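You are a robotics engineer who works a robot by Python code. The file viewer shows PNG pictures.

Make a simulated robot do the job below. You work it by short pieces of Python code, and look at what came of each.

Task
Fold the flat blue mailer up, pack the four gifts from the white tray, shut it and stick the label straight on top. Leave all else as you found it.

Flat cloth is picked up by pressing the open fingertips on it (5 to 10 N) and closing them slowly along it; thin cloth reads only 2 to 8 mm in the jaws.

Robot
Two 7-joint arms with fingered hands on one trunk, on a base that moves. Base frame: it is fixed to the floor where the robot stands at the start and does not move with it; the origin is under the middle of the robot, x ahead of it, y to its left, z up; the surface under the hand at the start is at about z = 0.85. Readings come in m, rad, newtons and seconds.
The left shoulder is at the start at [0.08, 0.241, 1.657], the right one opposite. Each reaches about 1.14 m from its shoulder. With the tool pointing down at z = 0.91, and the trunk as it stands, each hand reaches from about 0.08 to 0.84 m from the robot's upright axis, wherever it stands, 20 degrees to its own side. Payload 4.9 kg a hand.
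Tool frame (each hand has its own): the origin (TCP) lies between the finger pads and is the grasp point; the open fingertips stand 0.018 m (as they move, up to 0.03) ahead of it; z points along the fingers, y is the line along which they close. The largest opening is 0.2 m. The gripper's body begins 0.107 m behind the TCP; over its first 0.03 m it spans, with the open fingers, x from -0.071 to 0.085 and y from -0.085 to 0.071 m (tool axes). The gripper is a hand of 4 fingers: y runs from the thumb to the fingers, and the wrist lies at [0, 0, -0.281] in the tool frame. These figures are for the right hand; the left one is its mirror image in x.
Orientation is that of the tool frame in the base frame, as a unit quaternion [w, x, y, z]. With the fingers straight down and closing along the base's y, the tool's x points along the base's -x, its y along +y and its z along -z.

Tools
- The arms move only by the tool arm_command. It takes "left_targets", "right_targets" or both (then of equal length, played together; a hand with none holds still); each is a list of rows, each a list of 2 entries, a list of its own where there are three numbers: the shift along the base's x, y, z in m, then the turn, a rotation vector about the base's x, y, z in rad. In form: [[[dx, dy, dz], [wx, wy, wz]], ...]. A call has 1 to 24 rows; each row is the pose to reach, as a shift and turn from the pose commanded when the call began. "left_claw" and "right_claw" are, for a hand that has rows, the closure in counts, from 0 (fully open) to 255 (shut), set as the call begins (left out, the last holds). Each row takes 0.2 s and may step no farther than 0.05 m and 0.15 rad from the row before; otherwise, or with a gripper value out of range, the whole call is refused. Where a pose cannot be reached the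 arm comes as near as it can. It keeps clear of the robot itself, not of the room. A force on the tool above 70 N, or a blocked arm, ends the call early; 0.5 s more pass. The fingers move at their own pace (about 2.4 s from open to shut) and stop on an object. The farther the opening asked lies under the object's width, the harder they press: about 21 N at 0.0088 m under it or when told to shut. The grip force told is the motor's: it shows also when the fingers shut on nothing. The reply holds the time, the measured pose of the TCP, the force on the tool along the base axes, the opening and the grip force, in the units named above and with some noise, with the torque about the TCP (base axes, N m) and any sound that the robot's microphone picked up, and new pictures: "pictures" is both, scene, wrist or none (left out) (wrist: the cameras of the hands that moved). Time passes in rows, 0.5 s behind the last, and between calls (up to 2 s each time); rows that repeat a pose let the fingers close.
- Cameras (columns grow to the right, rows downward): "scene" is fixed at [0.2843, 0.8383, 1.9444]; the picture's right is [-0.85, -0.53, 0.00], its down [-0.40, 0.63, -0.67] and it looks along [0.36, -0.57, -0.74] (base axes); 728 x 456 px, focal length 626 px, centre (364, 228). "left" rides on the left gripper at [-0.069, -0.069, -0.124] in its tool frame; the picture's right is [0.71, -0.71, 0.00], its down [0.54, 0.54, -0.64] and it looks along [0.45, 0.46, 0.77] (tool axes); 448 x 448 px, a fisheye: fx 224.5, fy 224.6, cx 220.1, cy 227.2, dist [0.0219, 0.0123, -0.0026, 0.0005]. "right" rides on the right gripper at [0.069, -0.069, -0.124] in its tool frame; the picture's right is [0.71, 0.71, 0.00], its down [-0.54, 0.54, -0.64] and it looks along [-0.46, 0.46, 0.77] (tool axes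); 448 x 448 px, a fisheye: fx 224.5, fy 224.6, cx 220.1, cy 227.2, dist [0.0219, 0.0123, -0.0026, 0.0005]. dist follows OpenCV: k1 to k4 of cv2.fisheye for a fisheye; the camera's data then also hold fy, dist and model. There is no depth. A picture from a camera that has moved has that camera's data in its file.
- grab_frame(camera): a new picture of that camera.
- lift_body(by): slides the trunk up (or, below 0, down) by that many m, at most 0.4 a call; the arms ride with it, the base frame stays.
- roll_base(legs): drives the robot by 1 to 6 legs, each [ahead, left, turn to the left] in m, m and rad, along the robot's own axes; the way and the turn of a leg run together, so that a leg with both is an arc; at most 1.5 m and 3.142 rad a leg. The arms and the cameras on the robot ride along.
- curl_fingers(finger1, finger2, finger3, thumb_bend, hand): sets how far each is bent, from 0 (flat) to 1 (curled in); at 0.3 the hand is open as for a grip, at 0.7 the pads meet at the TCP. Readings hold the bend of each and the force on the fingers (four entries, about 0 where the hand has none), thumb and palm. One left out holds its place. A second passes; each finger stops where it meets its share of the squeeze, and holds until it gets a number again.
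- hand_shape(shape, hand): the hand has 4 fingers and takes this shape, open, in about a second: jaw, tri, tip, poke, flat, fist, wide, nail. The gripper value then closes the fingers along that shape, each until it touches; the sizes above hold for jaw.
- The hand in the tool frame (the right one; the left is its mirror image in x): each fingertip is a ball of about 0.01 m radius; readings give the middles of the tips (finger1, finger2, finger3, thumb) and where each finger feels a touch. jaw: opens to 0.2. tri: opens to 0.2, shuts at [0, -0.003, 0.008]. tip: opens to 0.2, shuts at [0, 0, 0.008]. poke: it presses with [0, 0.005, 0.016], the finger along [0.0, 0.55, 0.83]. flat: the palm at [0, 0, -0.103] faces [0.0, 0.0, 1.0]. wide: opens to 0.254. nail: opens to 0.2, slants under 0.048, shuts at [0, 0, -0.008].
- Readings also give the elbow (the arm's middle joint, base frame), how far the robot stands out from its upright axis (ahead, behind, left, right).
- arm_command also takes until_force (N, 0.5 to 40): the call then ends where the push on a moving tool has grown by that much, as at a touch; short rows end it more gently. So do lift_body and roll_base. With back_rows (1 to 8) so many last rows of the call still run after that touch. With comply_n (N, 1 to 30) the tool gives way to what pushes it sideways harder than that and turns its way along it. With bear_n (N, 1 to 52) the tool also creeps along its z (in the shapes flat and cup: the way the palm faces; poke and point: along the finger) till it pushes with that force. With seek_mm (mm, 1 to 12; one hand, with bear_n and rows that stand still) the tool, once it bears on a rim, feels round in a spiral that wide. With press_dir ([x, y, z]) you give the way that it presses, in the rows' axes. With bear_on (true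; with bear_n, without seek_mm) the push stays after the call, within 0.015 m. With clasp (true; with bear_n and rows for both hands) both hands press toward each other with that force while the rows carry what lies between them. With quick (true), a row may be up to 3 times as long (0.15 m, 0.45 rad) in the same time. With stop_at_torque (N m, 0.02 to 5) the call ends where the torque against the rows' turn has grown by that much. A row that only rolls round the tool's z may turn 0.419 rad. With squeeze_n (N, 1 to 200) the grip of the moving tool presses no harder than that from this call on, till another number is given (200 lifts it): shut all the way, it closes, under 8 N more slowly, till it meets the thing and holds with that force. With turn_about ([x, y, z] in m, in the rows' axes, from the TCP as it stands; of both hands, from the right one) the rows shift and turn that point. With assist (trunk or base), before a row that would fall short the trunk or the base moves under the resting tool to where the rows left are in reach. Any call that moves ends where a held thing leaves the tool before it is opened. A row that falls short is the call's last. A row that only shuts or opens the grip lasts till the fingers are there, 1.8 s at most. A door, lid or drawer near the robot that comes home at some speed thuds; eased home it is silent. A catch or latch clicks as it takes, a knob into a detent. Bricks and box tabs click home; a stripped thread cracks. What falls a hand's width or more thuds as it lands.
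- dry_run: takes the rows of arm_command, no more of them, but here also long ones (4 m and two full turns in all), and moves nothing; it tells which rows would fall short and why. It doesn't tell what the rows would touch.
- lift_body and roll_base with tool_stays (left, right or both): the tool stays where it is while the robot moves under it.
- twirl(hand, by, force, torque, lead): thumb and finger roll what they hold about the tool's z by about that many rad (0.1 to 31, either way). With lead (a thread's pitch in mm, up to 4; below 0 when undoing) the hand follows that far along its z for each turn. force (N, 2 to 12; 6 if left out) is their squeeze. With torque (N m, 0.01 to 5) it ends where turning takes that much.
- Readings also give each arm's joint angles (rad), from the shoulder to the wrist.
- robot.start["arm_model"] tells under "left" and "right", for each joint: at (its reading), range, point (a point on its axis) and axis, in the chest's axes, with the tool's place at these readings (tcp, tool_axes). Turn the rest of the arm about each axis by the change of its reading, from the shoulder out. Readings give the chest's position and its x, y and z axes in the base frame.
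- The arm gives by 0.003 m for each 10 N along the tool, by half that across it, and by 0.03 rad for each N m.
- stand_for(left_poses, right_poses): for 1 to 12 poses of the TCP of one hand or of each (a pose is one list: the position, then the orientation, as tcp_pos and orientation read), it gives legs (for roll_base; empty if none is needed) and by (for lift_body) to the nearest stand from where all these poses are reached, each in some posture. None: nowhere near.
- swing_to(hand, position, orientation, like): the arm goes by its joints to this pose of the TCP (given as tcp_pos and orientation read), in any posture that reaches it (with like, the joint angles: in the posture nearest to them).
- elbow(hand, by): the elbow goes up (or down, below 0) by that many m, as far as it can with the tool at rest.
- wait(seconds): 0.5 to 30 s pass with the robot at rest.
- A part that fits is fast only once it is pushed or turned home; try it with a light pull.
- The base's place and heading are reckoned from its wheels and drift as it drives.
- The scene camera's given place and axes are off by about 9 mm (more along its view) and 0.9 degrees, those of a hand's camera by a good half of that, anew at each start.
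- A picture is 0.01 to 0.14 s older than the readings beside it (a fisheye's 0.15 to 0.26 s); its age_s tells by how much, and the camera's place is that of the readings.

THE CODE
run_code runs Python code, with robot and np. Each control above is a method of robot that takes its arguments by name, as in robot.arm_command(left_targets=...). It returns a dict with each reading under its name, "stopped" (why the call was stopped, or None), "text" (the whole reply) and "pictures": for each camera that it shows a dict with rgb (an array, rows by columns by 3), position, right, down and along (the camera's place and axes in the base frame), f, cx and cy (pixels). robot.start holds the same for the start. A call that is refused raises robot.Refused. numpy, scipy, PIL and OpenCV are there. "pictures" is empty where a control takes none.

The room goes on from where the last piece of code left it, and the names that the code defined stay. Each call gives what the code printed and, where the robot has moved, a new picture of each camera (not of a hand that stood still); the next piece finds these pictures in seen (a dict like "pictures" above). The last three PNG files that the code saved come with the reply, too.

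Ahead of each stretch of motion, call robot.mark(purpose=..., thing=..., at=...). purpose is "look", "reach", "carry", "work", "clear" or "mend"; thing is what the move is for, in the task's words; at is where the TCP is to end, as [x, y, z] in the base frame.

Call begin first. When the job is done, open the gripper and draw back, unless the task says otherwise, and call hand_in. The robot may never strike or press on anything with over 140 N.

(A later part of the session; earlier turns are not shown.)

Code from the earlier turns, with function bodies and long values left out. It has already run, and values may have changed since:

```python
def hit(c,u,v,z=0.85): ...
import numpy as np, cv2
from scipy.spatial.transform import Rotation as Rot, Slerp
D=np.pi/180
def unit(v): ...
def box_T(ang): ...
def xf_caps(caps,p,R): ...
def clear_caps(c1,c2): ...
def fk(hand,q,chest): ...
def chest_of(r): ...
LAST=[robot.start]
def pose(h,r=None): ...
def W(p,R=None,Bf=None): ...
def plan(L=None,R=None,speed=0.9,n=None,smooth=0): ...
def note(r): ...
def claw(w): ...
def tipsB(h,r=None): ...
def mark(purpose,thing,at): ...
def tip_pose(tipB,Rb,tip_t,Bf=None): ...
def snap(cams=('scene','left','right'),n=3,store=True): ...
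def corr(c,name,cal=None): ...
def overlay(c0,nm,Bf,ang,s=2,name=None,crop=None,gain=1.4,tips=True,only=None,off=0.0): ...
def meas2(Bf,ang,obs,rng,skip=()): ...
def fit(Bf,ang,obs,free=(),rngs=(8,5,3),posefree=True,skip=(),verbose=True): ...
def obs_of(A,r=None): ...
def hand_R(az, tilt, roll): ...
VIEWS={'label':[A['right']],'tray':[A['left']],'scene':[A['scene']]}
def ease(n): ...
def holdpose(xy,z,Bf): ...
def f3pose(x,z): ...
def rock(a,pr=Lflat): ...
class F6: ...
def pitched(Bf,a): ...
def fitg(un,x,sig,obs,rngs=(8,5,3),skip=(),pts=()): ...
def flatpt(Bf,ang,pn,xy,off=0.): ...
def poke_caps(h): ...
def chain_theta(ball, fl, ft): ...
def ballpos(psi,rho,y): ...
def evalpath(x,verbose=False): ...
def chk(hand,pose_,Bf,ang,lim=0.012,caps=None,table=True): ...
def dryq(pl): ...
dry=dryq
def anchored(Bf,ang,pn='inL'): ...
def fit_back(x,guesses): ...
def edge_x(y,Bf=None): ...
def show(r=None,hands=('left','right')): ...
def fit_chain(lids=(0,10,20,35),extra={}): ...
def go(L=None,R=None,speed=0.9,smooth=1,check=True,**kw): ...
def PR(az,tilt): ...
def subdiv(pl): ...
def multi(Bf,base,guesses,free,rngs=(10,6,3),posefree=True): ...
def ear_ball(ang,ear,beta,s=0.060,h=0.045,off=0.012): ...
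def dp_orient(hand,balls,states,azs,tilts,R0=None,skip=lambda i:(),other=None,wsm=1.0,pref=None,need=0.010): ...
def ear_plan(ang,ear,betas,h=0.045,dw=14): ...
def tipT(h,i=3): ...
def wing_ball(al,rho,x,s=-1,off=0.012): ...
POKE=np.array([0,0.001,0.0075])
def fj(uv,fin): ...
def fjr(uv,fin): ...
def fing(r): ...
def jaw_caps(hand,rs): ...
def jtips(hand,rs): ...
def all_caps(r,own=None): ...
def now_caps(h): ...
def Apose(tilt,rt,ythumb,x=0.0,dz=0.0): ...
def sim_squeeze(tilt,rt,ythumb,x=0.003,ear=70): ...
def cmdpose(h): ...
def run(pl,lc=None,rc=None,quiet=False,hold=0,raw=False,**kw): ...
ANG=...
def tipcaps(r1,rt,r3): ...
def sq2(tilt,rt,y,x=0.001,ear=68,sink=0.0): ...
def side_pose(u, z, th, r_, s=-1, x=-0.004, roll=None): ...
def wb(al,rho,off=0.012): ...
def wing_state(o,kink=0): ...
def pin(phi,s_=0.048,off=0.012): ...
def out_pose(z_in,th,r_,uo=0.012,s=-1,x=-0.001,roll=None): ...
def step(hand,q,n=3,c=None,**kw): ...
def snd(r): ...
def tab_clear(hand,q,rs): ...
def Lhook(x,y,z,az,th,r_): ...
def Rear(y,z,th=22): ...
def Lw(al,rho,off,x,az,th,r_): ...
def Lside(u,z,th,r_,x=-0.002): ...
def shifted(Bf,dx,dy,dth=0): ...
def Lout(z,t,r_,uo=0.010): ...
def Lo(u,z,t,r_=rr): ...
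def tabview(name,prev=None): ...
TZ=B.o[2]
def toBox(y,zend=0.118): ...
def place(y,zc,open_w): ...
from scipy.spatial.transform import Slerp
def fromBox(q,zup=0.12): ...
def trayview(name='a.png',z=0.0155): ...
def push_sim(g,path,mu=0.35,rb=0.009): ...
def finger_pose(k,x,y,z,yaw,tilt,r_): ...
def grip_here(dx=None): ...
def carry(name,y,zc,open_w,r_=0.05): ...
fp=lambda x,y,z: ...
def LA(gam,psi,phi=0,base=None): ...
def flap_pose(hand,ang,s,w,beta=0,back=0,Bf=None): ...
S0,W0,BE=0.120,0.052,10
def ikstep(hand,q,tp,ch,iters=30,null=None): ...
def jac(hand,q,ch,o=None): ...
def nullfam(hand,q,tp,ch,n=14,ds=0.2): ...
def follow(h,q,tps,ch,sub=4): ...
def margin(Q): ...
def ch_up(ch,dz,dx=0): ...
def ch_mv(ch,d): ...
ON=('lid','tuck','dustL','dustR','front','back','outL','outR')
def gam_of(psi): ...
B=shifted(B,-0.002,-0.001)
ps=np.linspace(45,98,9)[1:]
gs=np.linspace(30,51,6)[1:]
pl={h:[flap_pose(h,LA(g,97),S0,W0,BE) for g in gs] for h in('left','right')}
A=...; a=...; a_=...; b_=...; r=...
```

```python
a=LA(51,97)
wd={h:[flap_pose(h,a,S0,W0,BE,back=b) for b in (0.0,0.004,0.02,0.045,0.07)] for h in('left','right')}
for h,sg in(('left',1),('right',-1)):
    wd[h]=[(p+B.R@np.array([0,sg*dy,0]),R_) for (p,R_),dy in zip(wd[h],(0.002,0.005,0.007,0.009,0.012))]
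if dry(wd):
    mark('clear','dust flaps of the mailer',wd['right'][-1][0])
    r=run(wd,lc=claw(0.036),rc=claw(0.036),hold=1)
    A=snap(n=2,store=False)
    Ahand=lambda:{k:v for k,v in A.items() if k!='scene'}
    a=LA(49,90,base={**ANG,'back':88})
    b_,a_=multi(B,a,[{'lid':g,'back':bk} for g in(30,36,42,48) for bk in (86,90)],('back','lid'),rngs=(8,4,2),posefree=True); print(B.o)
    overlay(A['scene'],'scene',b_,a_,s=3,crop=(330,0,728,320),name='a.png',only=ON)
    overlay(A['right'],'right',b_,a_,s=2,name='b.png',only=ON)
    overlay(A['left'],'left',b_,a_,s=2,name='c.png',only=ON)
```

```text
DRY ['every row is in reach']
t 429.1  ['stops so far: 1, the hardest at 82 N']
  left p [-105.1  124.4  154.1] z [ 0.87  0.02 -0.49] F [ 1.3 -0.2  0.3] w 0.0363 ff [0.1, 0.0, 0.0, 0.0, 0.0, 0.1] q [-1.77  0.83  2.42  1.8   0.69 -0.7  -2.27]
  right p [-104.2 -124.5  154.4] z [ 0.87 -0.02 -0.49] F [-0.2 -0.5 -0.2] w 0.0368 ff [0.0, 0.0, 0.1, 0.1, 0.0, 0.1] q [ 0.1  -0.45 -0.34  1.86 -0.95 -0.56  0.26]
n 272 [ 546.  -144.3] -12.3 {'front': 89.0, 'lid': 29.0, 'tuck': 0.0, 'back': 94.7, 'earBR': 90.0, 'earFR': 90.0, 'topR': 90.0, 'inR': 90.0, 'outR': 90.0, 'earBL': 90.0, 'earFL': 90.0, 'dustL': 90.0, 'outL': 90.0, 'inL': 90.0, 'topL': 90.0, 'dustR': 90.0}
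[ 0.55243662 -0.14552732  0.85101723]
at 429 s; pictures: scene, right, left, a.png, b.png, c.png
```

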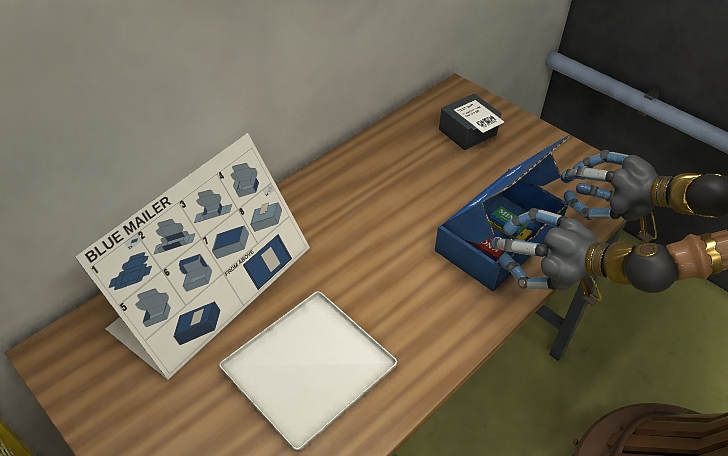

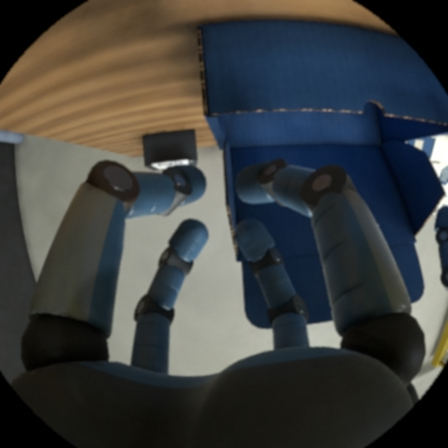

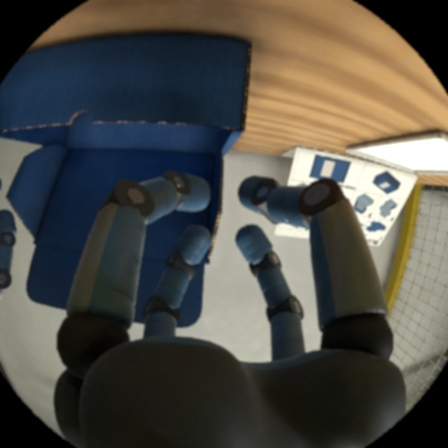

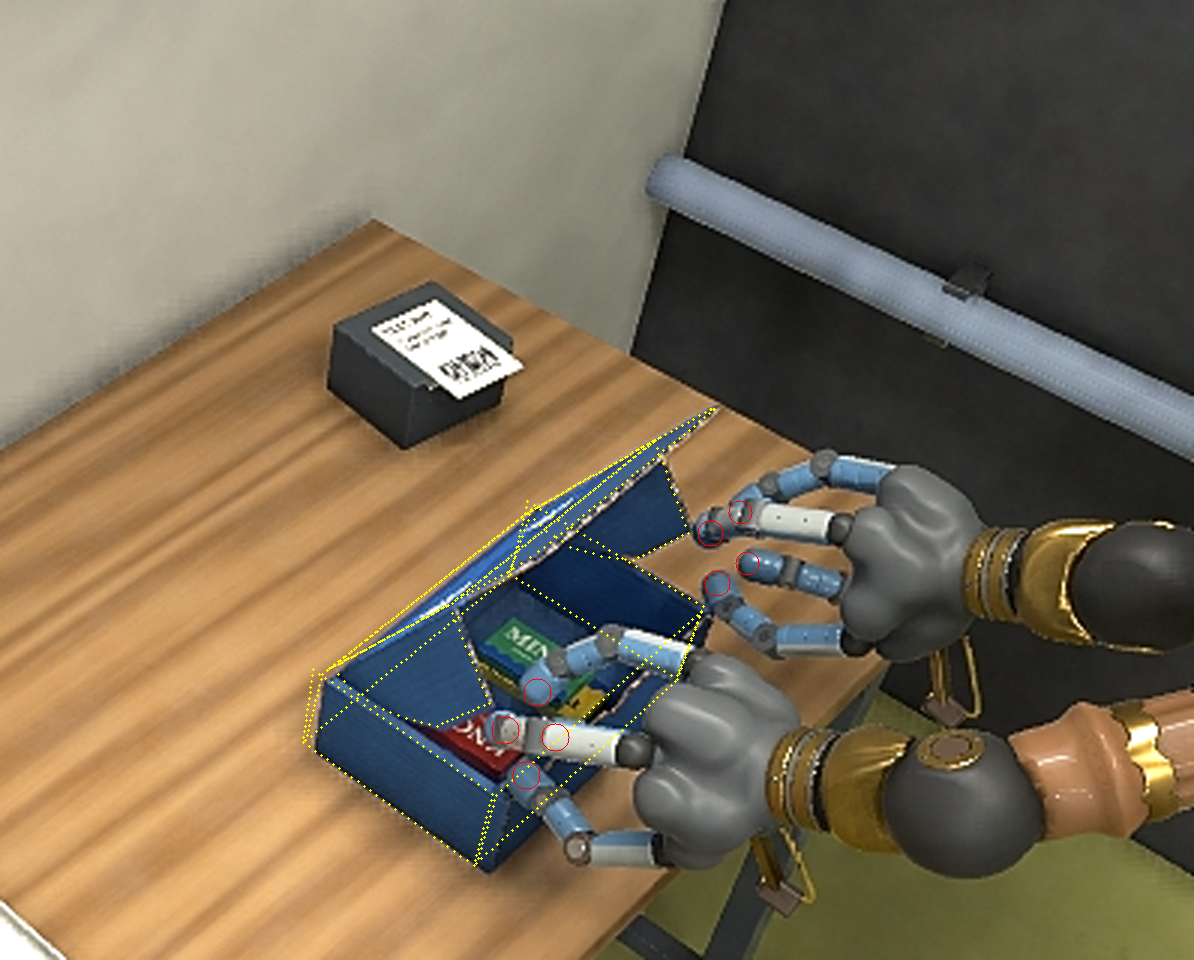

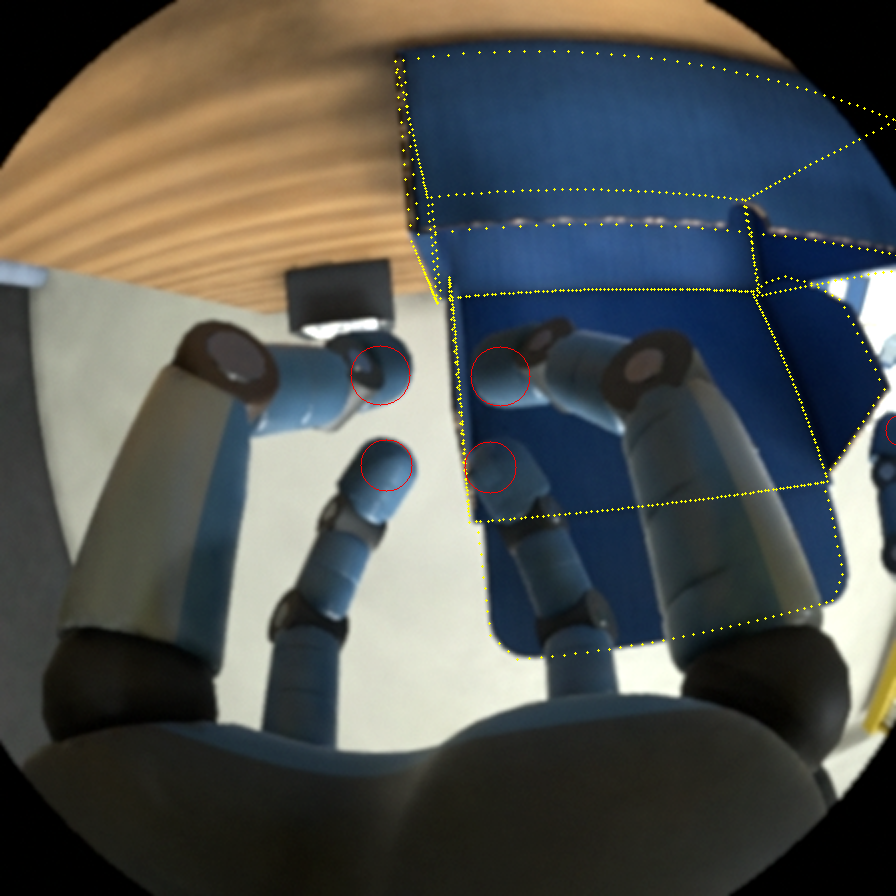

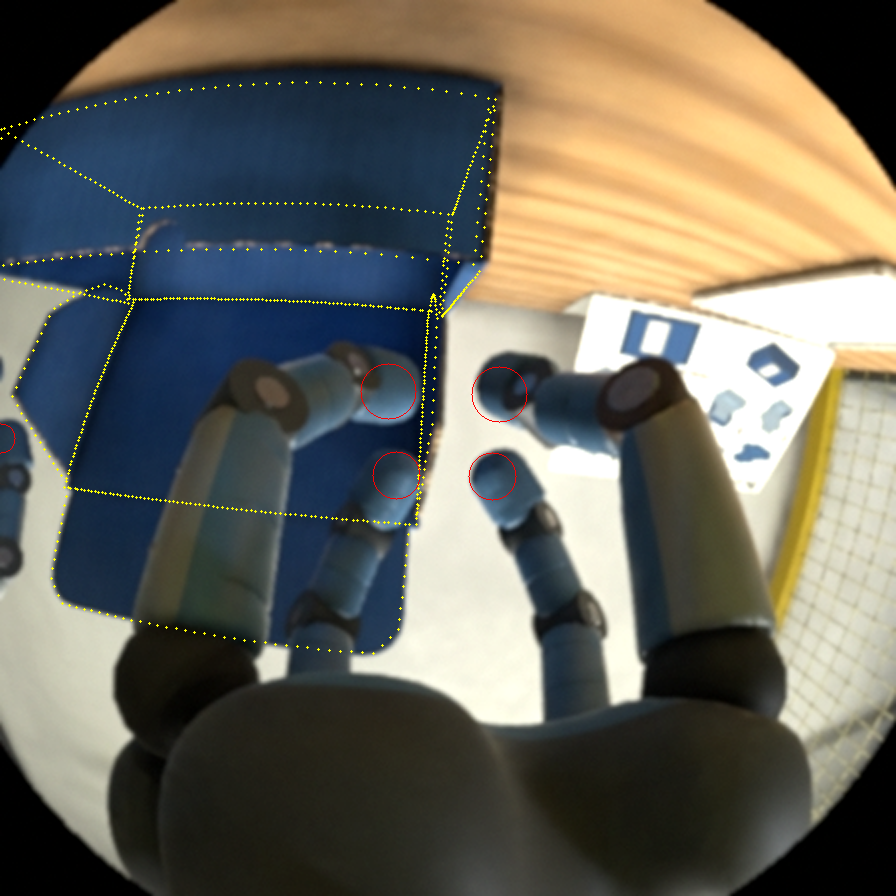

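```python
A0=dict(A)
res=[]
for cams in (('scene','left','right'),('left','right'),('scene',)):
    A={k:A0[k] for k in cams}
    best=None
    for dx in(-0.004,-0.008,-0.012):
        bb=shifted(b_,dx,0.001,1)
        b,a=fit(bb,{**a_,'back':88,'lid':35},obs_of(A),free=('back','lid','dustL','dustR'),rngs=(6,4,2),verbose=False,posefree=True); n=sum(len(m) for m in meas2(b,a,obs_of(A),1.5))
        print(cams,n,np.round(b.o[:2]*1000,1),round(b.th/D,1),{k:round(float(a[k]),1) for k in('back','lid','dustL','dustR')})
        if best is None or n>best[0]: best=(n,b,a)
    res.append(best)
A=A0
b_,a_=res[0][1:]
overlay(A['scene'],'scene',b_,a_,s=5,crop=(420,110,620,310),name='a.png',only=ON)
overlay(A['scene'],'scene',b_,None,s=7,crop=(425,170,545,300),name='b.png',tips=False,gain=2.2)
overlay(A['left'],'left',b_,None,s=6,crop=(170,100,290,290),name='c.png',tips=False,gain=2.2)
```

```text
('scene', 'left', 'right') 321 [ 535.8 -140.6] -12.0 {'back': 89.1, 'lid': 33.8, 'dustL': 89.7, 'dustR': 90.6}
('scene', 'left', 'right') 312 [ 535.9 -140.7] -12.0 {'back': 89.5, 'lid': 33.2, 'dustL': 89.4, 'dustR': 91.3}
('scene', 'left', 'right') 314 [ 535.9 -140.6] -12.0 {'back': 89.5, 'lid': 33.2, 'dustL': 89.6, 'dustR': 91.1}
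('left', 'right') 160 [ 537.1 -139.2] -11.6 {'back': 85.0, 'lid': 39.2, 'dustL': 91.0, 'dustR': 86.8}
('left', 'right') 158 [ 537.5 -140. ] -11.3 {'back': 85.5, 'lid': 38.6, 'dustL': 90.9, 'dustR': 87.1}
('left', 'right') 153 [ 535.9 -140.7] -11.9 {'back': 89.0, 'lid': 33.5, 'dustL': 90.4, 'dustR': 90.8}
('scene',) 167 [ 536.  -140.8] -11.9 {'back': 89.8, 'lid': 33.0, 'dustL': 87.2, 'dustR': 90.5}
('scene',) 168 [ 536.1 -141.1] -11.8 {'back': 89.9, 'lid': 32.8, 'dustL': 86.4, 'dustR': 90.9}
('scene',) 156 [ 536.  -141.1] -11.9 {'back': 90.1, 'lid': 32.6, 'dustL': 86.1, 'dustR': 91.8}
at 429 s; pictures: a.png, b.png, c.png
```

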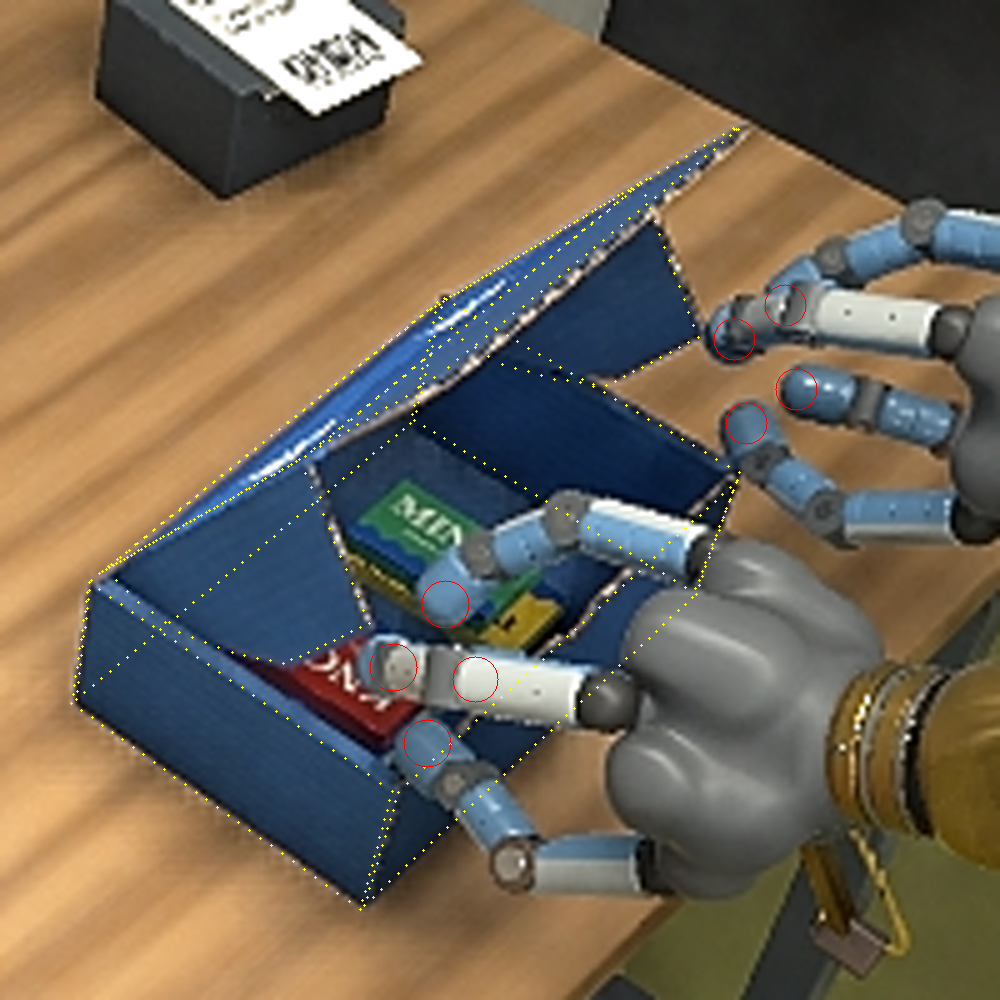

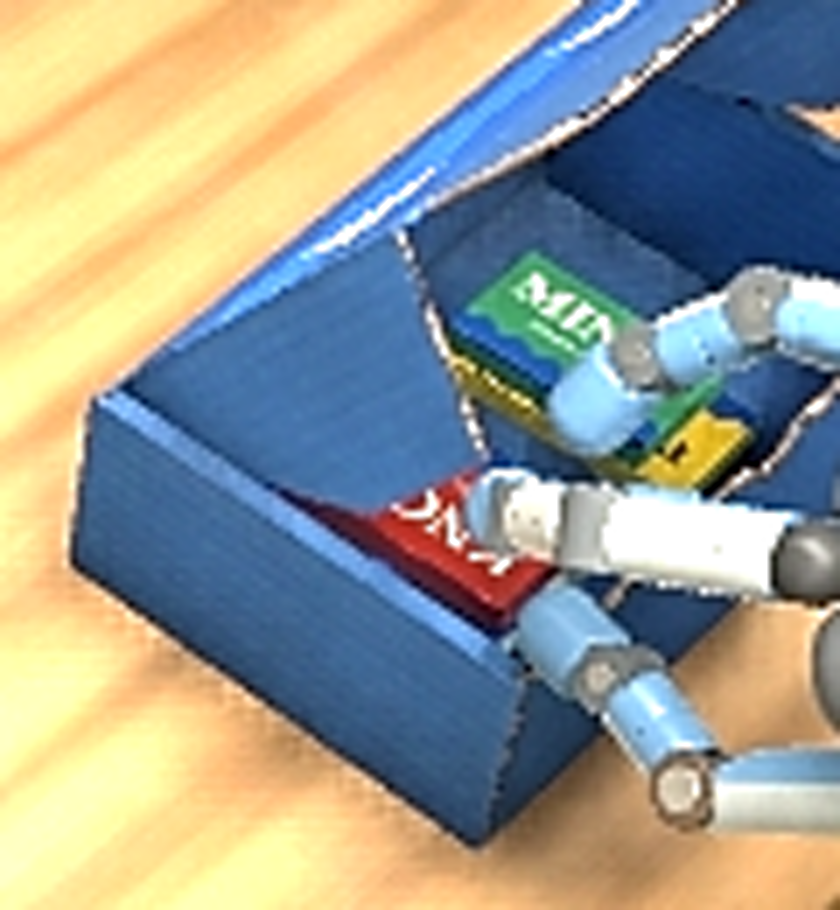

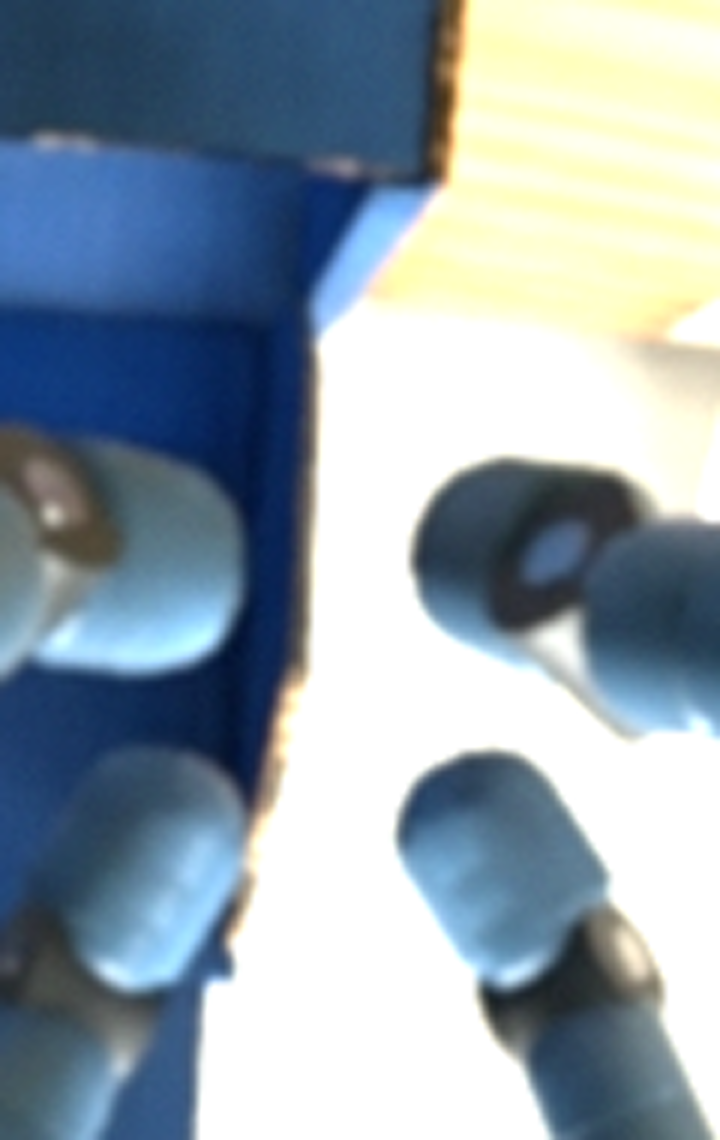

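```python
B=res[0][1]; ANG=dict(res[0][2]); ANG.update(back=89.3,lid=33.5,dustL=90,dustR=90,tuck=3)
cs=corr(A['scene'],'scene')
print('table edge',[np.round(B.l(hit(cs,u,v,TZ))*1000) for u,v in((658,187),(600,243),(540,302))] if True else '')
OFF=0.0112
def tuck_pt(a,d,y=0,off=OFF):
    Rm,t=box_T(a)['tuck']; return Rm@np.array([0.322+d,y,-off])+t
def lid_pt(a,s,y=0,off=OFF):
    Rm,t=box_T(a)['lid']; return Rm@np.array([0.162+s,y,-off])+t
def lid_coord(a,p):
    Rm,t=box_T(a)['lid']; q=Rm.T@(np.array(p)-t); return q[0]-0.162,-q[2]
def tuck_coord(a,p):
    Rm,t=box_T(a)['tuck']; q=Rm.T@(np.array(p)-t); return q[0]-0.322,-q[2]
RR=0.058; YC=0.025
def Rpose_F(F,tau,r=RR,Bf=None):
    Rb=hand_R(180,tau,-45); return W(np.array(F)-Rb@np.array([0.5*r,-0.5*r,0.008]),Rb,Bf or B)
def rear_of(F,tau,r=RR): return np.array(F)+1.414*r*np.array([np.cos(tau*D),0,np.sin(tau*D)])
for g,ph,tau,d in[(33,3,-5,.052),(48,3,0,.052),(48,30,4,.052),(48,60,8,.052),(48,85,12,.052),(48,108,16,.052),(62,108,25,.046),(68,108,25,.04)]:
    a=LA(g,90,ph); F=tuck_pt(a,d,YC); q=Rpose_F(F,tau)
    print(g,ph,'F',np.round(F*1000),'rear',np.round(np.array(lid_coord(a,rear_of(F,tau)))*1000),'tip',np.round(tuck_pt(a,0.075,0,0)*1000),chk('right',q,B,a,caps=jaw_caps('right',RR),lim=0.01))
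print(np.round([c[1] for c in poke_caps('left')[:16]],3).tolist())
```

```text
table edge [array([-180., -433.,    0.]), array([-175., -161.,    0.]), array([-172.,   79.,    0.])]
33 3 F [-26.  25. 264.] rear [162.  73.] tip [-48.   0. 276.] {'tuck': (-0.8, 14)}
48 3 F [-69.  25. 230.] rear [152.  63.] tip [-94.   0. 236.] {'tuck': (-0.8, 14)}
48 30 F [-84.  25. 210.] rear [154.  43.] tip [-109.    0.  204.] {'tuck': (-0.8, 2)}
48 60 F [-89.  25. 183.] rear [143.  23.] tip [-107.    0.  165.] {'tuck': (-0.8, 2)}
48 85 F [-82.  25. 161.] rear [127.  16.] tip [-91.   0. 137.] {'lid': (3.5, 10), 'tuck': (-0.8, 2)}
48 108 F [-67.  25. 146.] rear [111.  17.] tip [-66.   0. 120.] {'lid': (4.6, 10), 'tuck': (-0.8, 14)}
62 108 F [-77.  25. 113.] rear [107.  18.] tip [-71.   0.  83.] {'lid': (6.3, 10), 'tuck': (-0.8, 2)}
68 108 F [-79.  25. 102.] rear [102.  18.] tip [-71.   0.  67.] {'front': (9.2, 14), 'lid': (6.5, 6), 'tuck': (-0.8, 2)}
[[-0.09, 0.0, -0.049], [-0.053, 0.0, -0.034], [-0.034, 0.0, -0.038], [-0.04, 0.0, -0.145], [0.0, 0.09, -0.049], [0.0, 0.053, -0.033], [-0.0, 0.034, -0.036], [0.0, 0.04, -0.145], [0.09, 0.0, -0.049], [0.053, 0.0, -0.035], [0.034, 0.0, -0.038], [0.04, 0.0, -0.145], [0.0, -0.025, -0.047], [0.0, -0.006, -0.011], [-0.0, 0.005, 0.006], [0.0, -0.04, -0.145]]
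at 429 s; pictures: none, as the robot has not moved
```

```python
def Lpoke(tipB,az,el,roll,Bf=None):
    # wrist toward azimuth az at elevation el; roll 0: thumb underneath, +90: thumb on the robot's side
    z=-np.array([np.cos(el*D)*np.cos(az*D),np.cos(el*D)*np.sin(az*D),np.sin(el*D)])
    up_=np.array([0,0,1.]); y=up_-z*(z@up_); y/=np.linalg.norm(y)
    y=Rot.from_rotvec(z*roll*D).apply(y); Rb=np.c_[np.cross(y,z),y,z]
    return tip_pose(tipB,Rb,POKE,Bf or B)
r=LAST[0]; ch=chest_of(r)
states=[(33,3,-5,.052),(48,3,0,.052),(48,60,8,.052),(48,108,12,.052)]
for roll in(-90,-60,60,90):
  for az,el in((100,15),(110,20),(120,20),(110,30),(125,30)):
    q=Lpoke([-0.052,0.117,0.0945],az,el,roll); Rb=B.R.T@q[1]
    fd=Rb@unit(np.array([0,0.5,0.86])); cam=B.l(q[0]+q[1]@np.array([-0.069,-0.069,-0.124]))
    worst={}
    for g,ph,tau,d in states:
        a=LA(g,90,ph)
        for k,v in chk('left',q,B,a,lim=0.02).items():
            if k not in worst or v[0]<worst[k][0]: worst[k]=v
        hh=clear_caps(xf_caps(poke_caps('left'),*q),xf_caps(jaw_caps('right',RR),*Rpose_F(tuck_pt(a,d,YC),tau)))[0]
        worst['R']=min(worst.get('R',(999,))[0],hh),0
    sols=[]
    for seed in([0,0.5,-0.5,1.2,0,-1,-2],[0,0.5,-0.5,1.2,1,1,0],[0,0.5,-0.5,1.2,-1.3,-1.3,0],[0,0.5,-0.5,1.2,-1.3,-1.3,2]):
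        qq,e=ikstep('left',seed,q,ch,iters=60); qq=(qq+np.pi)%(2*np.pi)-np.pi
        if e<1e-3: sols.append((margin(qq[None]).min(),np.round(qq,2).tolist()))
    print(roll,az,el,'fel',round(np.degrees(np.arcsin(-fd[2]))),'faz',round(np.degrees(np.arctan2(-fd[1],-fd[0]))),'cam',np.round(cam*1000),{k:(round(v[0]),v[1]) for k,v in worst.items() if k not in('earFL',)},max(sols) if sols else None)
```

```text
-90 100 15 fel 13 faz 131 cam [-140.  212.  195.] {'front': (16, 13), 'outL': (2, 14), 'topL': (0, 14), 'inL': (0, 14), 'dustL': (-6, 14), 'table': (11, 8), 'R': (49, 0), 'tuck': (17, 1)} (np.float64(0.31), [0.2, 0.57, -0.1, 0.34, 1.32, -1.56, -0.68])
-90 110 20 fel 17 faz 142 cam [-152.  187.  204.] {'front': (14, 13), 'outL': (4, 14), 'topL': (0, 14), 'inL': (0, 14), 'dustL': (-6, 14), 'table': (18, 8), 'R': (42, 0), 'lid': (18, 1), 'tuck': (10, 1)} (np.float64(0.54), [0.2, 0.28, -0.04, 0.89, 1.25, -1.46, -0.38])
-90 120 20 fel 17 faz 152 cam [-163.  169.  204.] {'front': (12, 13), 'outL': (4, 14), 'topL': (0, 14), 'inL': (0, 14), 'dustL': (-5, 14), 'table': (18, 8), 'R': (39, 0), 'lid': (20, 1), 'tuck': (9, 1)} (np.float64(0.78), [0.72, 0.18, -0.71, 1.07, 1.44, -1.22, -0.26])
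-90 110 30 fel 26 faz 144 cam [-145.  168.  220.] {'front': (17, 13), 'outL': (4, 14), 'topL': (0, 14), 'inL': (0, 14), 'dustL': (-6, 14), 'R': (33, 0), 'lid': (7, 1), 'tuck': (-6, 0)} (np.float64(0.59), [0.26, 0.22, -0.16, 1.1, 1.1, -1.42, -0.2])
-90 125 30 fel 26 faz 159 cam [-155.  142.  220.] {'front': (15, 13), 'outL': (4, 14), 'topL': (0, 14), 'inL': (0, 14), 'dustL': (-5, 14), 'R': (32, 0), 'lid': (8, 1), 'tuck': (-7, 0)} (np.float64(0.84), [0.79, 0.08, -0.75, 1.3, 1.14, -1.17, -0.02])
-60 100 15 fel -1 faz 126 cam [-167.  219.  152.] {'front': (14, 13), 'outL': (1, 13), 'topL': (1, 14), 'inL': (1, 14), 'dustL': (-7, 14), 'R': (39, 0), 'tuck': (17, 1)} (np.float64(0.29), [0.39, 0.65, -1.09, 0.32, -0.98, 1.42, 1.9])
-60 110 20 fel 3 faz 136 cam [-181.  193.  163.] {'front': (12, 13), 'outL': (2, 13), 'topL': (2, 14), 'inL': (2, 14), 'dustL': (-7, 14), 'R': (22, 0), 'tuck': (3, 1)} (np.float64(0.68), [0.6, 0.33, -0.69, 0.89, -1.62, 1.33, 2.26])
-60 120 20 fel 3 faz 146 cam [-192.  169.  163.] {'front': (9, 13), 'outL': (2, 13), 'topL': (2, 14), 'inL': (2, 14), 'dustL': (-7, 14), 'R': (14, 0), 'tuck': (-4, 1)} (np.float64(0.69), [0.22, 0.15, -0.06, 1.07, 1.3, -1.32, -0.81])
-60 110 30 fel 12 faz 136 cam [-176.  180.  182.] {'front': (15, 13), 'outL': (4, 14), 'topL': (2, 14), 'inL': (2, 14), 'dustL': (-7, 14), 'R': (6, 0), 'tuck': (-9, 1)} (np.float64(0.57), [0.17, 0.22, -0.04, 1.09, 1.07, -1.43, -0.74])
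-60 125 30 fel 12 faz 151 cam [-188.  146.  182.] {'front': (11, 13), 'outL': (5, 14), 'topL': (2, 14), 'inL': (2, 14), 'dustL': (-7, 14), 'R': (-5, 0), 'tuck': (-11, 1)} (np.float64(0.79), [0.16, 0.06, -0.05, 1.3, 1.09, -1.22, -0.57])
60 100 15 fel -1 faz 74 cam [-53. 271.  37.] {'front': (20, 14), 'outL': (1, 14), 'topL': (1, 14), 'inL': (1, 14), 'dustL': (-3, 14), 'R': (51, 0), 'tuck': (19, 14)} (np.float64(0.1), [0.05, 0.62, 0.68, 0.28, 0.66, -1.63, 2.9])
60 110 20 fel 3 faz 84 cam [-81. 273.  50.] {'front': (20, 14), 'outL': (2, 14), 'topL': (2, 14), 'inL': (2, 14), 'dustL': (-3, 14), 'R': (42, 0), 'tuck': (19, 14)} (np.float64(0.85), [0.86, 0.58, -1.56, 0.88, -0.97, 1.04, 0.07])
60 120 20 fel 3 faz 94 cam [-107.  265.   50.] {'front': (16, 2), 'outL': (2, 14), 'topL': (2, 14), 'inL': (2, 14), 'dustL': (-2, 14), 'R': (35, 0), 'tuck': (18, 5)} (np.float64(0.78), [1.09, 0.45, -1.59, 1.06, -1.16, 0.92, 0.21])
60 110 30 fel 12 faz 84 cam [-83. 277.  78.] {'lid': (9, 9), 'outL': (4, 14), 'topL': (3, 14), 'inL': (3, 14), 'dustL': (-4, 14), 'R': (34, 0), 'tuck': (15, 5)} (np.float64(0.87), [0.95, 0.64, -1.7, 1.09, -1.17, 0.89, 0.34])
60 125 30 fel 12 faz 99 cam [-123.  264.   78.] {'front': (17, 2), 'outL': (4, 14), 'topL': (3, 14), 'inL': (3, 14), 'dustL': (-3, 14), 'R': (22, 0), 'lid': (17, 9), 'tuck': (6, 5)} (np.float64(0.64), [1.23, 0.5, -1.79, 1.29, -1.46, 0.72, 0.59])
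90 100 15 fel 13 faz 69 cam [ -8. 272.  62.] {'front': (19, 14), 'outL': (2, 14), 'topL': (0, 14), 'inL': (0, 14), 'dustL': (-3, 14), 'table': (11, 0), 'R': (51, 0), 'tuck': (18, 9)} (np.float64(0.26), [0.27, 0.6, -0.45, 0.3, 1.61, -1.51, 2.44])
90 110 20 fel 17 faz 78 cam [-37. 279.  75.] {'front': (19, 14), 'outL': (3, 14), 'topL': (1, 14), 'inL': (1, 14), 'dustL': (-3, 14), 'table': (18, 0), 'R': (44, 0), 'lid': (17, 9), 'tuck': (11, 9)} (np.float64(0.85), [0.85, 0.64, -1.68, 0.88, -0.82, 0.99, -0.49])
90 120 20 fel 17 faz 88 cam [-65. 279.  75.] {'front': (19, 14), 'outL': (4, 14), 'topL': (1, 14), 'inL': (1, 14), 'dustL': (-2, 14), 'table': (18, 0), 'R': (41, 0), 'lid': (19, 9), 'tuck': (10, 9)} (np.float64(0.18), [1.09, 0.46, -1.6, 1.07, 1.99, -0.91, 2.82])
90 110 30 fel 26 faz 76 cam [-37. 280. 100.] {'front': (19, 14), 'outL': (5, 14), 'topL': (1, 14), 'inL': (1, 14), 'dustL': (-4, 14), 'R': (35, 0), 'lid': (5, 9), 'tuck': (-6, 8)} (np.float64(0.21), [-0.5, 0.32, 0.95, 1.09, 0.74, -1.6, 2.8])
90 125 30 fel 26 faz 91 cam [-80. 279. 100.] {'front': (19, 14), 'outL': (5, 14), 'topL': (2, 14), 'inL': (2, 14), 'dustL': (-3, 14), 'R': (34, 0), 'lid': (7, 9), 'tuck': (-6, 8)} (np.float64(0.64), [1.23, 0.5, -1.79, 1.29, -1.45, 0.71, 0.07])
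at 429 s; pictures: none, as the robot has not moved
```

```python
LZ=(106,17,-82)
qLpre=Lpoke([-0.056,0.124,0.108],*LZ)
pl_,Rl=pose('left'); Rlb=B.R.T@Rl; sl=Slerp([0,1],Rot.from_matrix([Rlb,B.R.T@qLpre[1]]))
print('rot L',np.degrees(Rot.from_matrix(Rl.T@qLpre[1]).magnitude()))
Lw_=[W([-0.118,0.155,0.15],sl(0.35).as_matrix()),W([-0.10,0.165,0.132],sl(0.75).as_matrix()),qLpre]
a=LA(33,90,3)
qRpre=Rpose_F(tuck_pt(a,0.052,YC,off=0.026),-5)
pr_,Rr=pose('right'); sr=Slerp([0,1],Rot.from_matrix([B.R.T@Rr,B.R.T@qRpre[1]]))
Rw_=[W([-0.145,-0.12,0.20],sr(0.15).as_matrix()),W([-0.135,-0.085,0.29],sr(0.5).as_matrix()),W([-0.06,-0.03,0.325],sr(0.8).as_matrix()),W([0.012,0.015,0.315],sr(0.97).as_matrix()),qRpre]
pl=plan(L=Lw_,R=Rw_,speed=0.85,smooth=1); print(len(pl['left']))
for i in range(len(pl['left'])):
    print(i,np.round(B.l(pl['right'][i][0])*1000),chk('right',pl['right'][i],B,a,lim=0.02,caps=jaw_caps('right',RR)),'|',np.round(B.l(pl['left'][i][0])*1000),chk('left',pl['left'][i],B,a,lim=0.015),round(clear_caps(xf_caps(poke_caps('left'),*pl['left'][i]),xf_caps(jaw_caps('right',RR),*pl['right'][i]))[0]))
dryq(pl)
rest=[Rpose_F(tuck_pt(LA(g,90,ph),d,YC),tau) for g,ph,tau,d in[(48,3,0,.052),(48,60,8,.052),(48,108,12,.052),(68,108,22,.04)]]
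dryq({'right':pl['right'][::2]+[pl['right'][-1]]+rest})
for h in pl:
    Q=follow(h,np.array(r[h+'_joint angles']),pl[h],ch,sub=1); print(h,np.round(Q[::3],2))
```

```text
rot L 106.5826443087786
15
0 [-109. -124.  173.] {} | [-95. 128. 153.] {} 92
1 [-130. -121.  191.] {} | [-100.  134.  153.] {} 99
2 [-141. -115.  210.] {} | [-106.  141.  152.] {} 105
3 [-142. -108.  230.] {} | [-111.  147.  151.] {} 109
4 [-139. -100.  250.] {} | [-115.  153.  150.] {} 115
5 [-137.  -93.  270.] {} | [-115.  156.  148.] {} 121
6 [-130.  -83.  288.] {} | [-113.  158.  145.] {} 126
7 [-115.  -70.  299.] {} | [-110.  160.  142.] {} 128
8 [-95. -56. 309.] {} | [-107.  161.  139.] {} 130
9 [-75. -41. 317.] {} | [-104.  163.  136.] {} 134
10 [-53. -26. 322.] {} | [-99. 163. 132.] {} 136
11 [-29. -11. 321.] {} | [-91. 157. 127.] {} 133
12 [ -5.   4. 315.] {'tuck': (18.9, 14)} | [-81. 149. 122.] {} 127
13 [ 14.  16. 301.] {'tuck': (16.4, 14)} | [-70. 140. 116.] {} 116
14 [ 28.  25. 277.] {'tuck': (14.0, 14)} | [-59. 131. 110.] {'outL': (13.9, 14), 'topL': (13.5, 14), 'inL': (13.7, 14)} 99
DRY ['right hand would fall short: row 12 (row 12: the arm would meet the other arm; short by 0.012 m and 0.035 rad; another posture of the arm reaches the last pose; with assist the robot looks for a place from which the rows are in reach)']
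DRY ['right hand would fall short: row 6, 7, 8, 9, 10 (row 6: joint 6 at its end (1 is at the shoulder); short by 0.033 m and 0.105 rad; another posture of the arm reaches the last pose; with assist the robot looks for a place from which the rows are in reach)']
left [[-1.68  0.86  2.41  1.83  0.55 -0.84 -2.14]
 [-1.47  0.85  2.35  1.88  0.3  -1.25 -1.81]
 [-1.24  0.78  2.2   1.78  0.16 -1.58 -1.55]
 [-0.95  0.73  2.03  1.55  0.08 -1.81 -1.33]
 [-0.65  0.72  1.89  1.18 -0.01 -1.89 -1.15]]
right [[ 0.05 -0.48 -0.33  1.96 -0.81 -0.67  0.13]
 [ 0.   -0.44 -0.37  2.2  -0.53 -1.12 -0.15]
 [ 0.05 -0.18 -0.44  2.26 -0.33 -1.67 -0.25]
 [ 0.06  0.2  -0.46  2.04 -0.03 -2.03 -0.16]
 [-0.02  0.48 -0.39  1.63  0.22 -2.08 -0.09]]
at 429 s; pictures: scene
```

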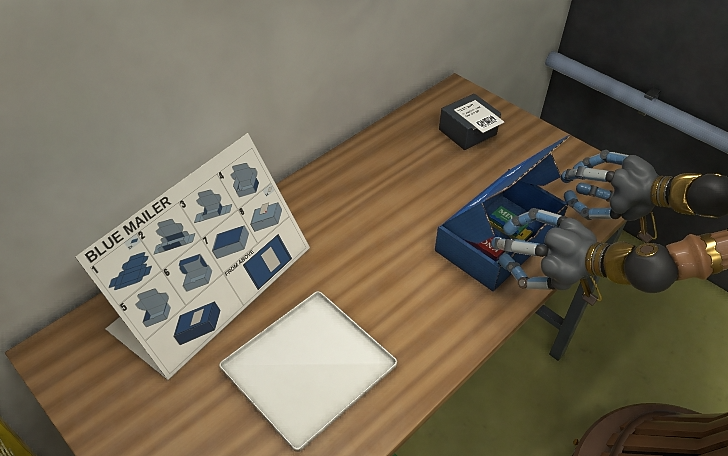

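```python
q0=np.array(r['left_joint angles']); print(np.round(fk('left',q0,ch)[2][3],2))
for tip in([-0.056,0.124,0.108],[-0.075,0.16,0.13]):
  qp=Lpoke(tip,*LZ)
  for seed in ([0.2,0.3,-0.04,0.85,1.25,-1.46,-0.45],[-0.5,0.4,0.9,0.85,0.7,-1.7,-0.7]):
    qt,e=ikstep('left',seed,qp,ch); print(tip,np.round(qt,2),np.round(fk('left',qt,ch)[2][3],2))
    for t in np.linspace(0,1,9):
        o=fk('left',q0+(qt-q0)*t,ch); print('   ',np.round(B.l(o[0])*1000),chk('left',(o[0],o[1]),B,a,lim=0.02))
print('null family at the target, from the cartesian way')
Q=follow('left',q0,pl['left'],ch,sub=1)
for qq in nullfam('left',Q[-1],qLpre,ch,n=10,ds=0.45)[10:]: print(np.round(qq,2),np.round(fk('left',qq,ch)[2][3],2))
```

```text
[-0.09 -0.15  1.34]
[-0.056, 0.124, 0.108] [ 0.22  0.34 -0.04  0.8   1.27 -1.55 -0.58] [0.13 0.2  1.25]
    [-90. 121. 157.] {}
    [ 46. 106. 245.] {'lid': (4.5, 1), 'tuck': (-11.1, 1), 'dustL': (11.8, 12)}
    [139. 104. 328.] {'tuck': (11.4, 20)}
    [189. 104. 379.] {}
    [204. 105. 385.] {}
    [185. 109. 347.] {}
    [134. 118. 275.] {}
    [ 51. 128. 190.] {'lid': (15.9, 13), 'dustL': (15.9, 13)}
    [-59. 131. 110.] {'earFL': (19.7, 14), 'outL': (13.9, 14), 'topL': (13.5, 14), 'inL': (13.7, 14), 'dustL': (15.7, 14)}
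[-0.056, 0.124, 0.108] [-0.29  0.44  0.98  0.8   0.72 -1.75 -0.71] [0.16 0.13 1.27]
    [-90. 121. 157.] {}
    [ -8.  96. 179.] {'lid': (4.1, 14), 'tuck': (-11.8, 5), 'dustL': (4.0, 13)}
    [ 55.  83. 203.] {'lid': (-10.4, 1), 'tuck': (-14.7, 18), 'dustL': (-2.9, 12)}
    [ 95.  79. 218.] {'lid': (-11.8, 12), 'tuck': (-25.9, 3), 'dustL': (-11.3, 12)}
    [111.  82. 219.] {'lid': (-4.3, 19), 'tuck': (-20.2, 19), 'dustL': (-0.5, 12)}
    [103.  90. 205.] {'lid': (2.7, 19), 'tuck': (-1.2, 19), 'dustL': (5.6, 19)}
    [ 70. 102. 178.] {'lid': (-0.3, 13), 'tuck': (7.7, 0), 'dustL': (-0.3, 13)}
    [ 15. 117. 144.] {'lid': (4.4, 1), 'tuck': (-1.1, 0), 'dustL': (-11.3, 14)}
    [-59. 131. 110.] {'earFL': (19.7, 14), 'outL': (13.9, 14), 'topL': (13.5, 14), 'inL': (13.7, 14), 'dustL': (15.7, 14)}
[-0.075, 0.16, 0.13] [ 0.29  0.3  -0.03  0.92  1.23 -1.64 -0.53] [0.11 0.21 1.24]
    [-90. 121. 157.] {}
    [ 45. 120. 249.] {'lid': (7.7, 1), 'tuck': (-11.9, 1), 'dustL': (19.1, 12)}
    [134. 131. 333.] {'tuck': (10.4, 20)}
    [180. 142. 385.] {}
    [190. 151. 392.] {}
    [168. 160. 354.] {}
    [114. 169. 285.] {}
    [ 30. 174. 205.] {}
    [-78. 167. 132.] {}
[-0.075, 0.16, 0.13] [-0.29  0.41  1.    0.92  0.74 -1.85 -0.66] [0.15 0.14 1.26]
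    [-90. 121. 157.] {}
    [ -9. 104. 185.] {'lid': (2.4, 14), 'tuck': (-10.3, 5), 'dustL': (-1.9, 13)}
    [ 51.  99. 211.] {'lid': (-11.3, 1), 'tuck': (-11.3, 1), 'dustL': (-11.0, 12)}
    [ 88. 101. 229.] {'lid': (4.6, 12), 'tuck': (-26.4, 3), 'dustL': (4.6, 12)}
    [100. 109. 232.] {'lid': (17.0, 19), 'tuck': (1.9, 19)}
    [ 88. 121. 219.] {}
    [ 53. 137. 194.] {'lid': (18.5, 1), 'tuck': (12.3, 0), 'dustL': (20.0, 2)}
    [ -3. 153. 163.] {'dustL': (16.7, 14)}
    [-78. 167. 132.] {}
null family at the target, from the cartesian way
[-0.39  0.73  1.8   0.8  -0.08 -1.85 -1.02] [0.23 0.09 1.32]
[-0.33  0.84  2.05  0.8  -0.4  -1.82 -1.14] [0.26 0.09 1.35]
[-0.24  0.94  2.3   0.8  -0.73 -1.75 -1.26] [0.29 0.11 1.37]
[-0.13  1.02  2.55  0.8  -1.04 -1.64 -1.34] [0.31 0.14 1.4 ]
[ 0.01  1.08  2.8   0.8  -1.36 -1.51 -1.39] [0.33 0.18 1.41]
[ 0.15  1.11  3.05  0.8  -1.67 -1.38 -1.4 ] [0.33 0.22 1.42]
[ 0.29  1.1   3.3   0.8  -1.99 -1.24 -1.37] [0.32 0.26 1.42]
[ 0.42  1.07  3.54  0.8  -2.31 -1.13 -1.29] [0.3  0.3  1.41]
[ 0.53  1.01  3.77  0.8  -2.65 -1.06 -1.18] [0.27 0.32 1.39]
[ 0.63  0.94  3.99  0.8  -2.99 -1.02 -1.05] [0.25 0.34 1.37]
[ 0.72  0.85  4.21  0.8  -3.33 -1.02 -0.91] [0.22 0.34 1.35]
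at 429 s; pictures: none, as the robot has not moved
```

```python
plL=plan(L=Lw_,speed=0.85,smooth=1)
if dry(plL):
    mark('reach','left wall of the mailer',qLpre[0])
    r=note(robot.hand_shape(shape='poke',hand='left'))
    r=run(plL,hold=1)
    print(r['left_fingertips'],r['left_elbow'],np.round(tipsB('left')*1000,1))
    A=snap(n=2,store=False)
    b_,a_=multi(B,ANG,[{}],('back','lid','tuck'),rngs=(5,3,2),posefree=True)
    overlay(A['scene'],'scene',b_,a_,s=4,crop=(380,110,620,350),name='a.png',only=ON)
    overlay(A['left'],'left',b_,a_,s=2,name='c.png',only=ON+('topL',))
```

```text
DRY ['every row is in reach']
t 435.0  ['stops so far: 1, the hardest at 82 N']
  left p [-59.1 131.5 108.8] z [ 0.27 -0.92 -0.29] F [ 0.2 -0.1 -0.5] w 0.0 ff [0.0, 0.0, 0.1, 0.0, 0.1, 0.0] q [-0.42  0.73  1.83  0.84 -0.08 -1.86 -1.02]
[[-0.0339, 0.0002, -0.0392], [-0.0005, 0.0343, -0.038], [0.0355, -0.0002, -0.0379], [0.0005, 0.0001, 0.0078]] [0.2304, 0.0814, 1.3198] [[-71.2 156.9 152.3]
 [-36.3 174.5 124.8]
 [-67.6 177.4  86.1]
 [-56.8 124.5 106.1]]
n 307 [ 536.  -139.1] -12.1 {'front': 89.0, 'lid': 32.6, 'tuck': 1.4, 'back': 89.7, 'earBR': 90.0, 'earFR': 90.0, 'topR': 90.0, 'inR': 90.0, 'outR': 90.0, 'earBL': 90.0, 'earFL': 90.0, 'dustL': 90.0, 'outL': 90.0, 'inL': 90.0, 'topL': 90.0, 'dustR': 90.0}
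at 435 s; pictures: scene, left, a.png, c.png
```

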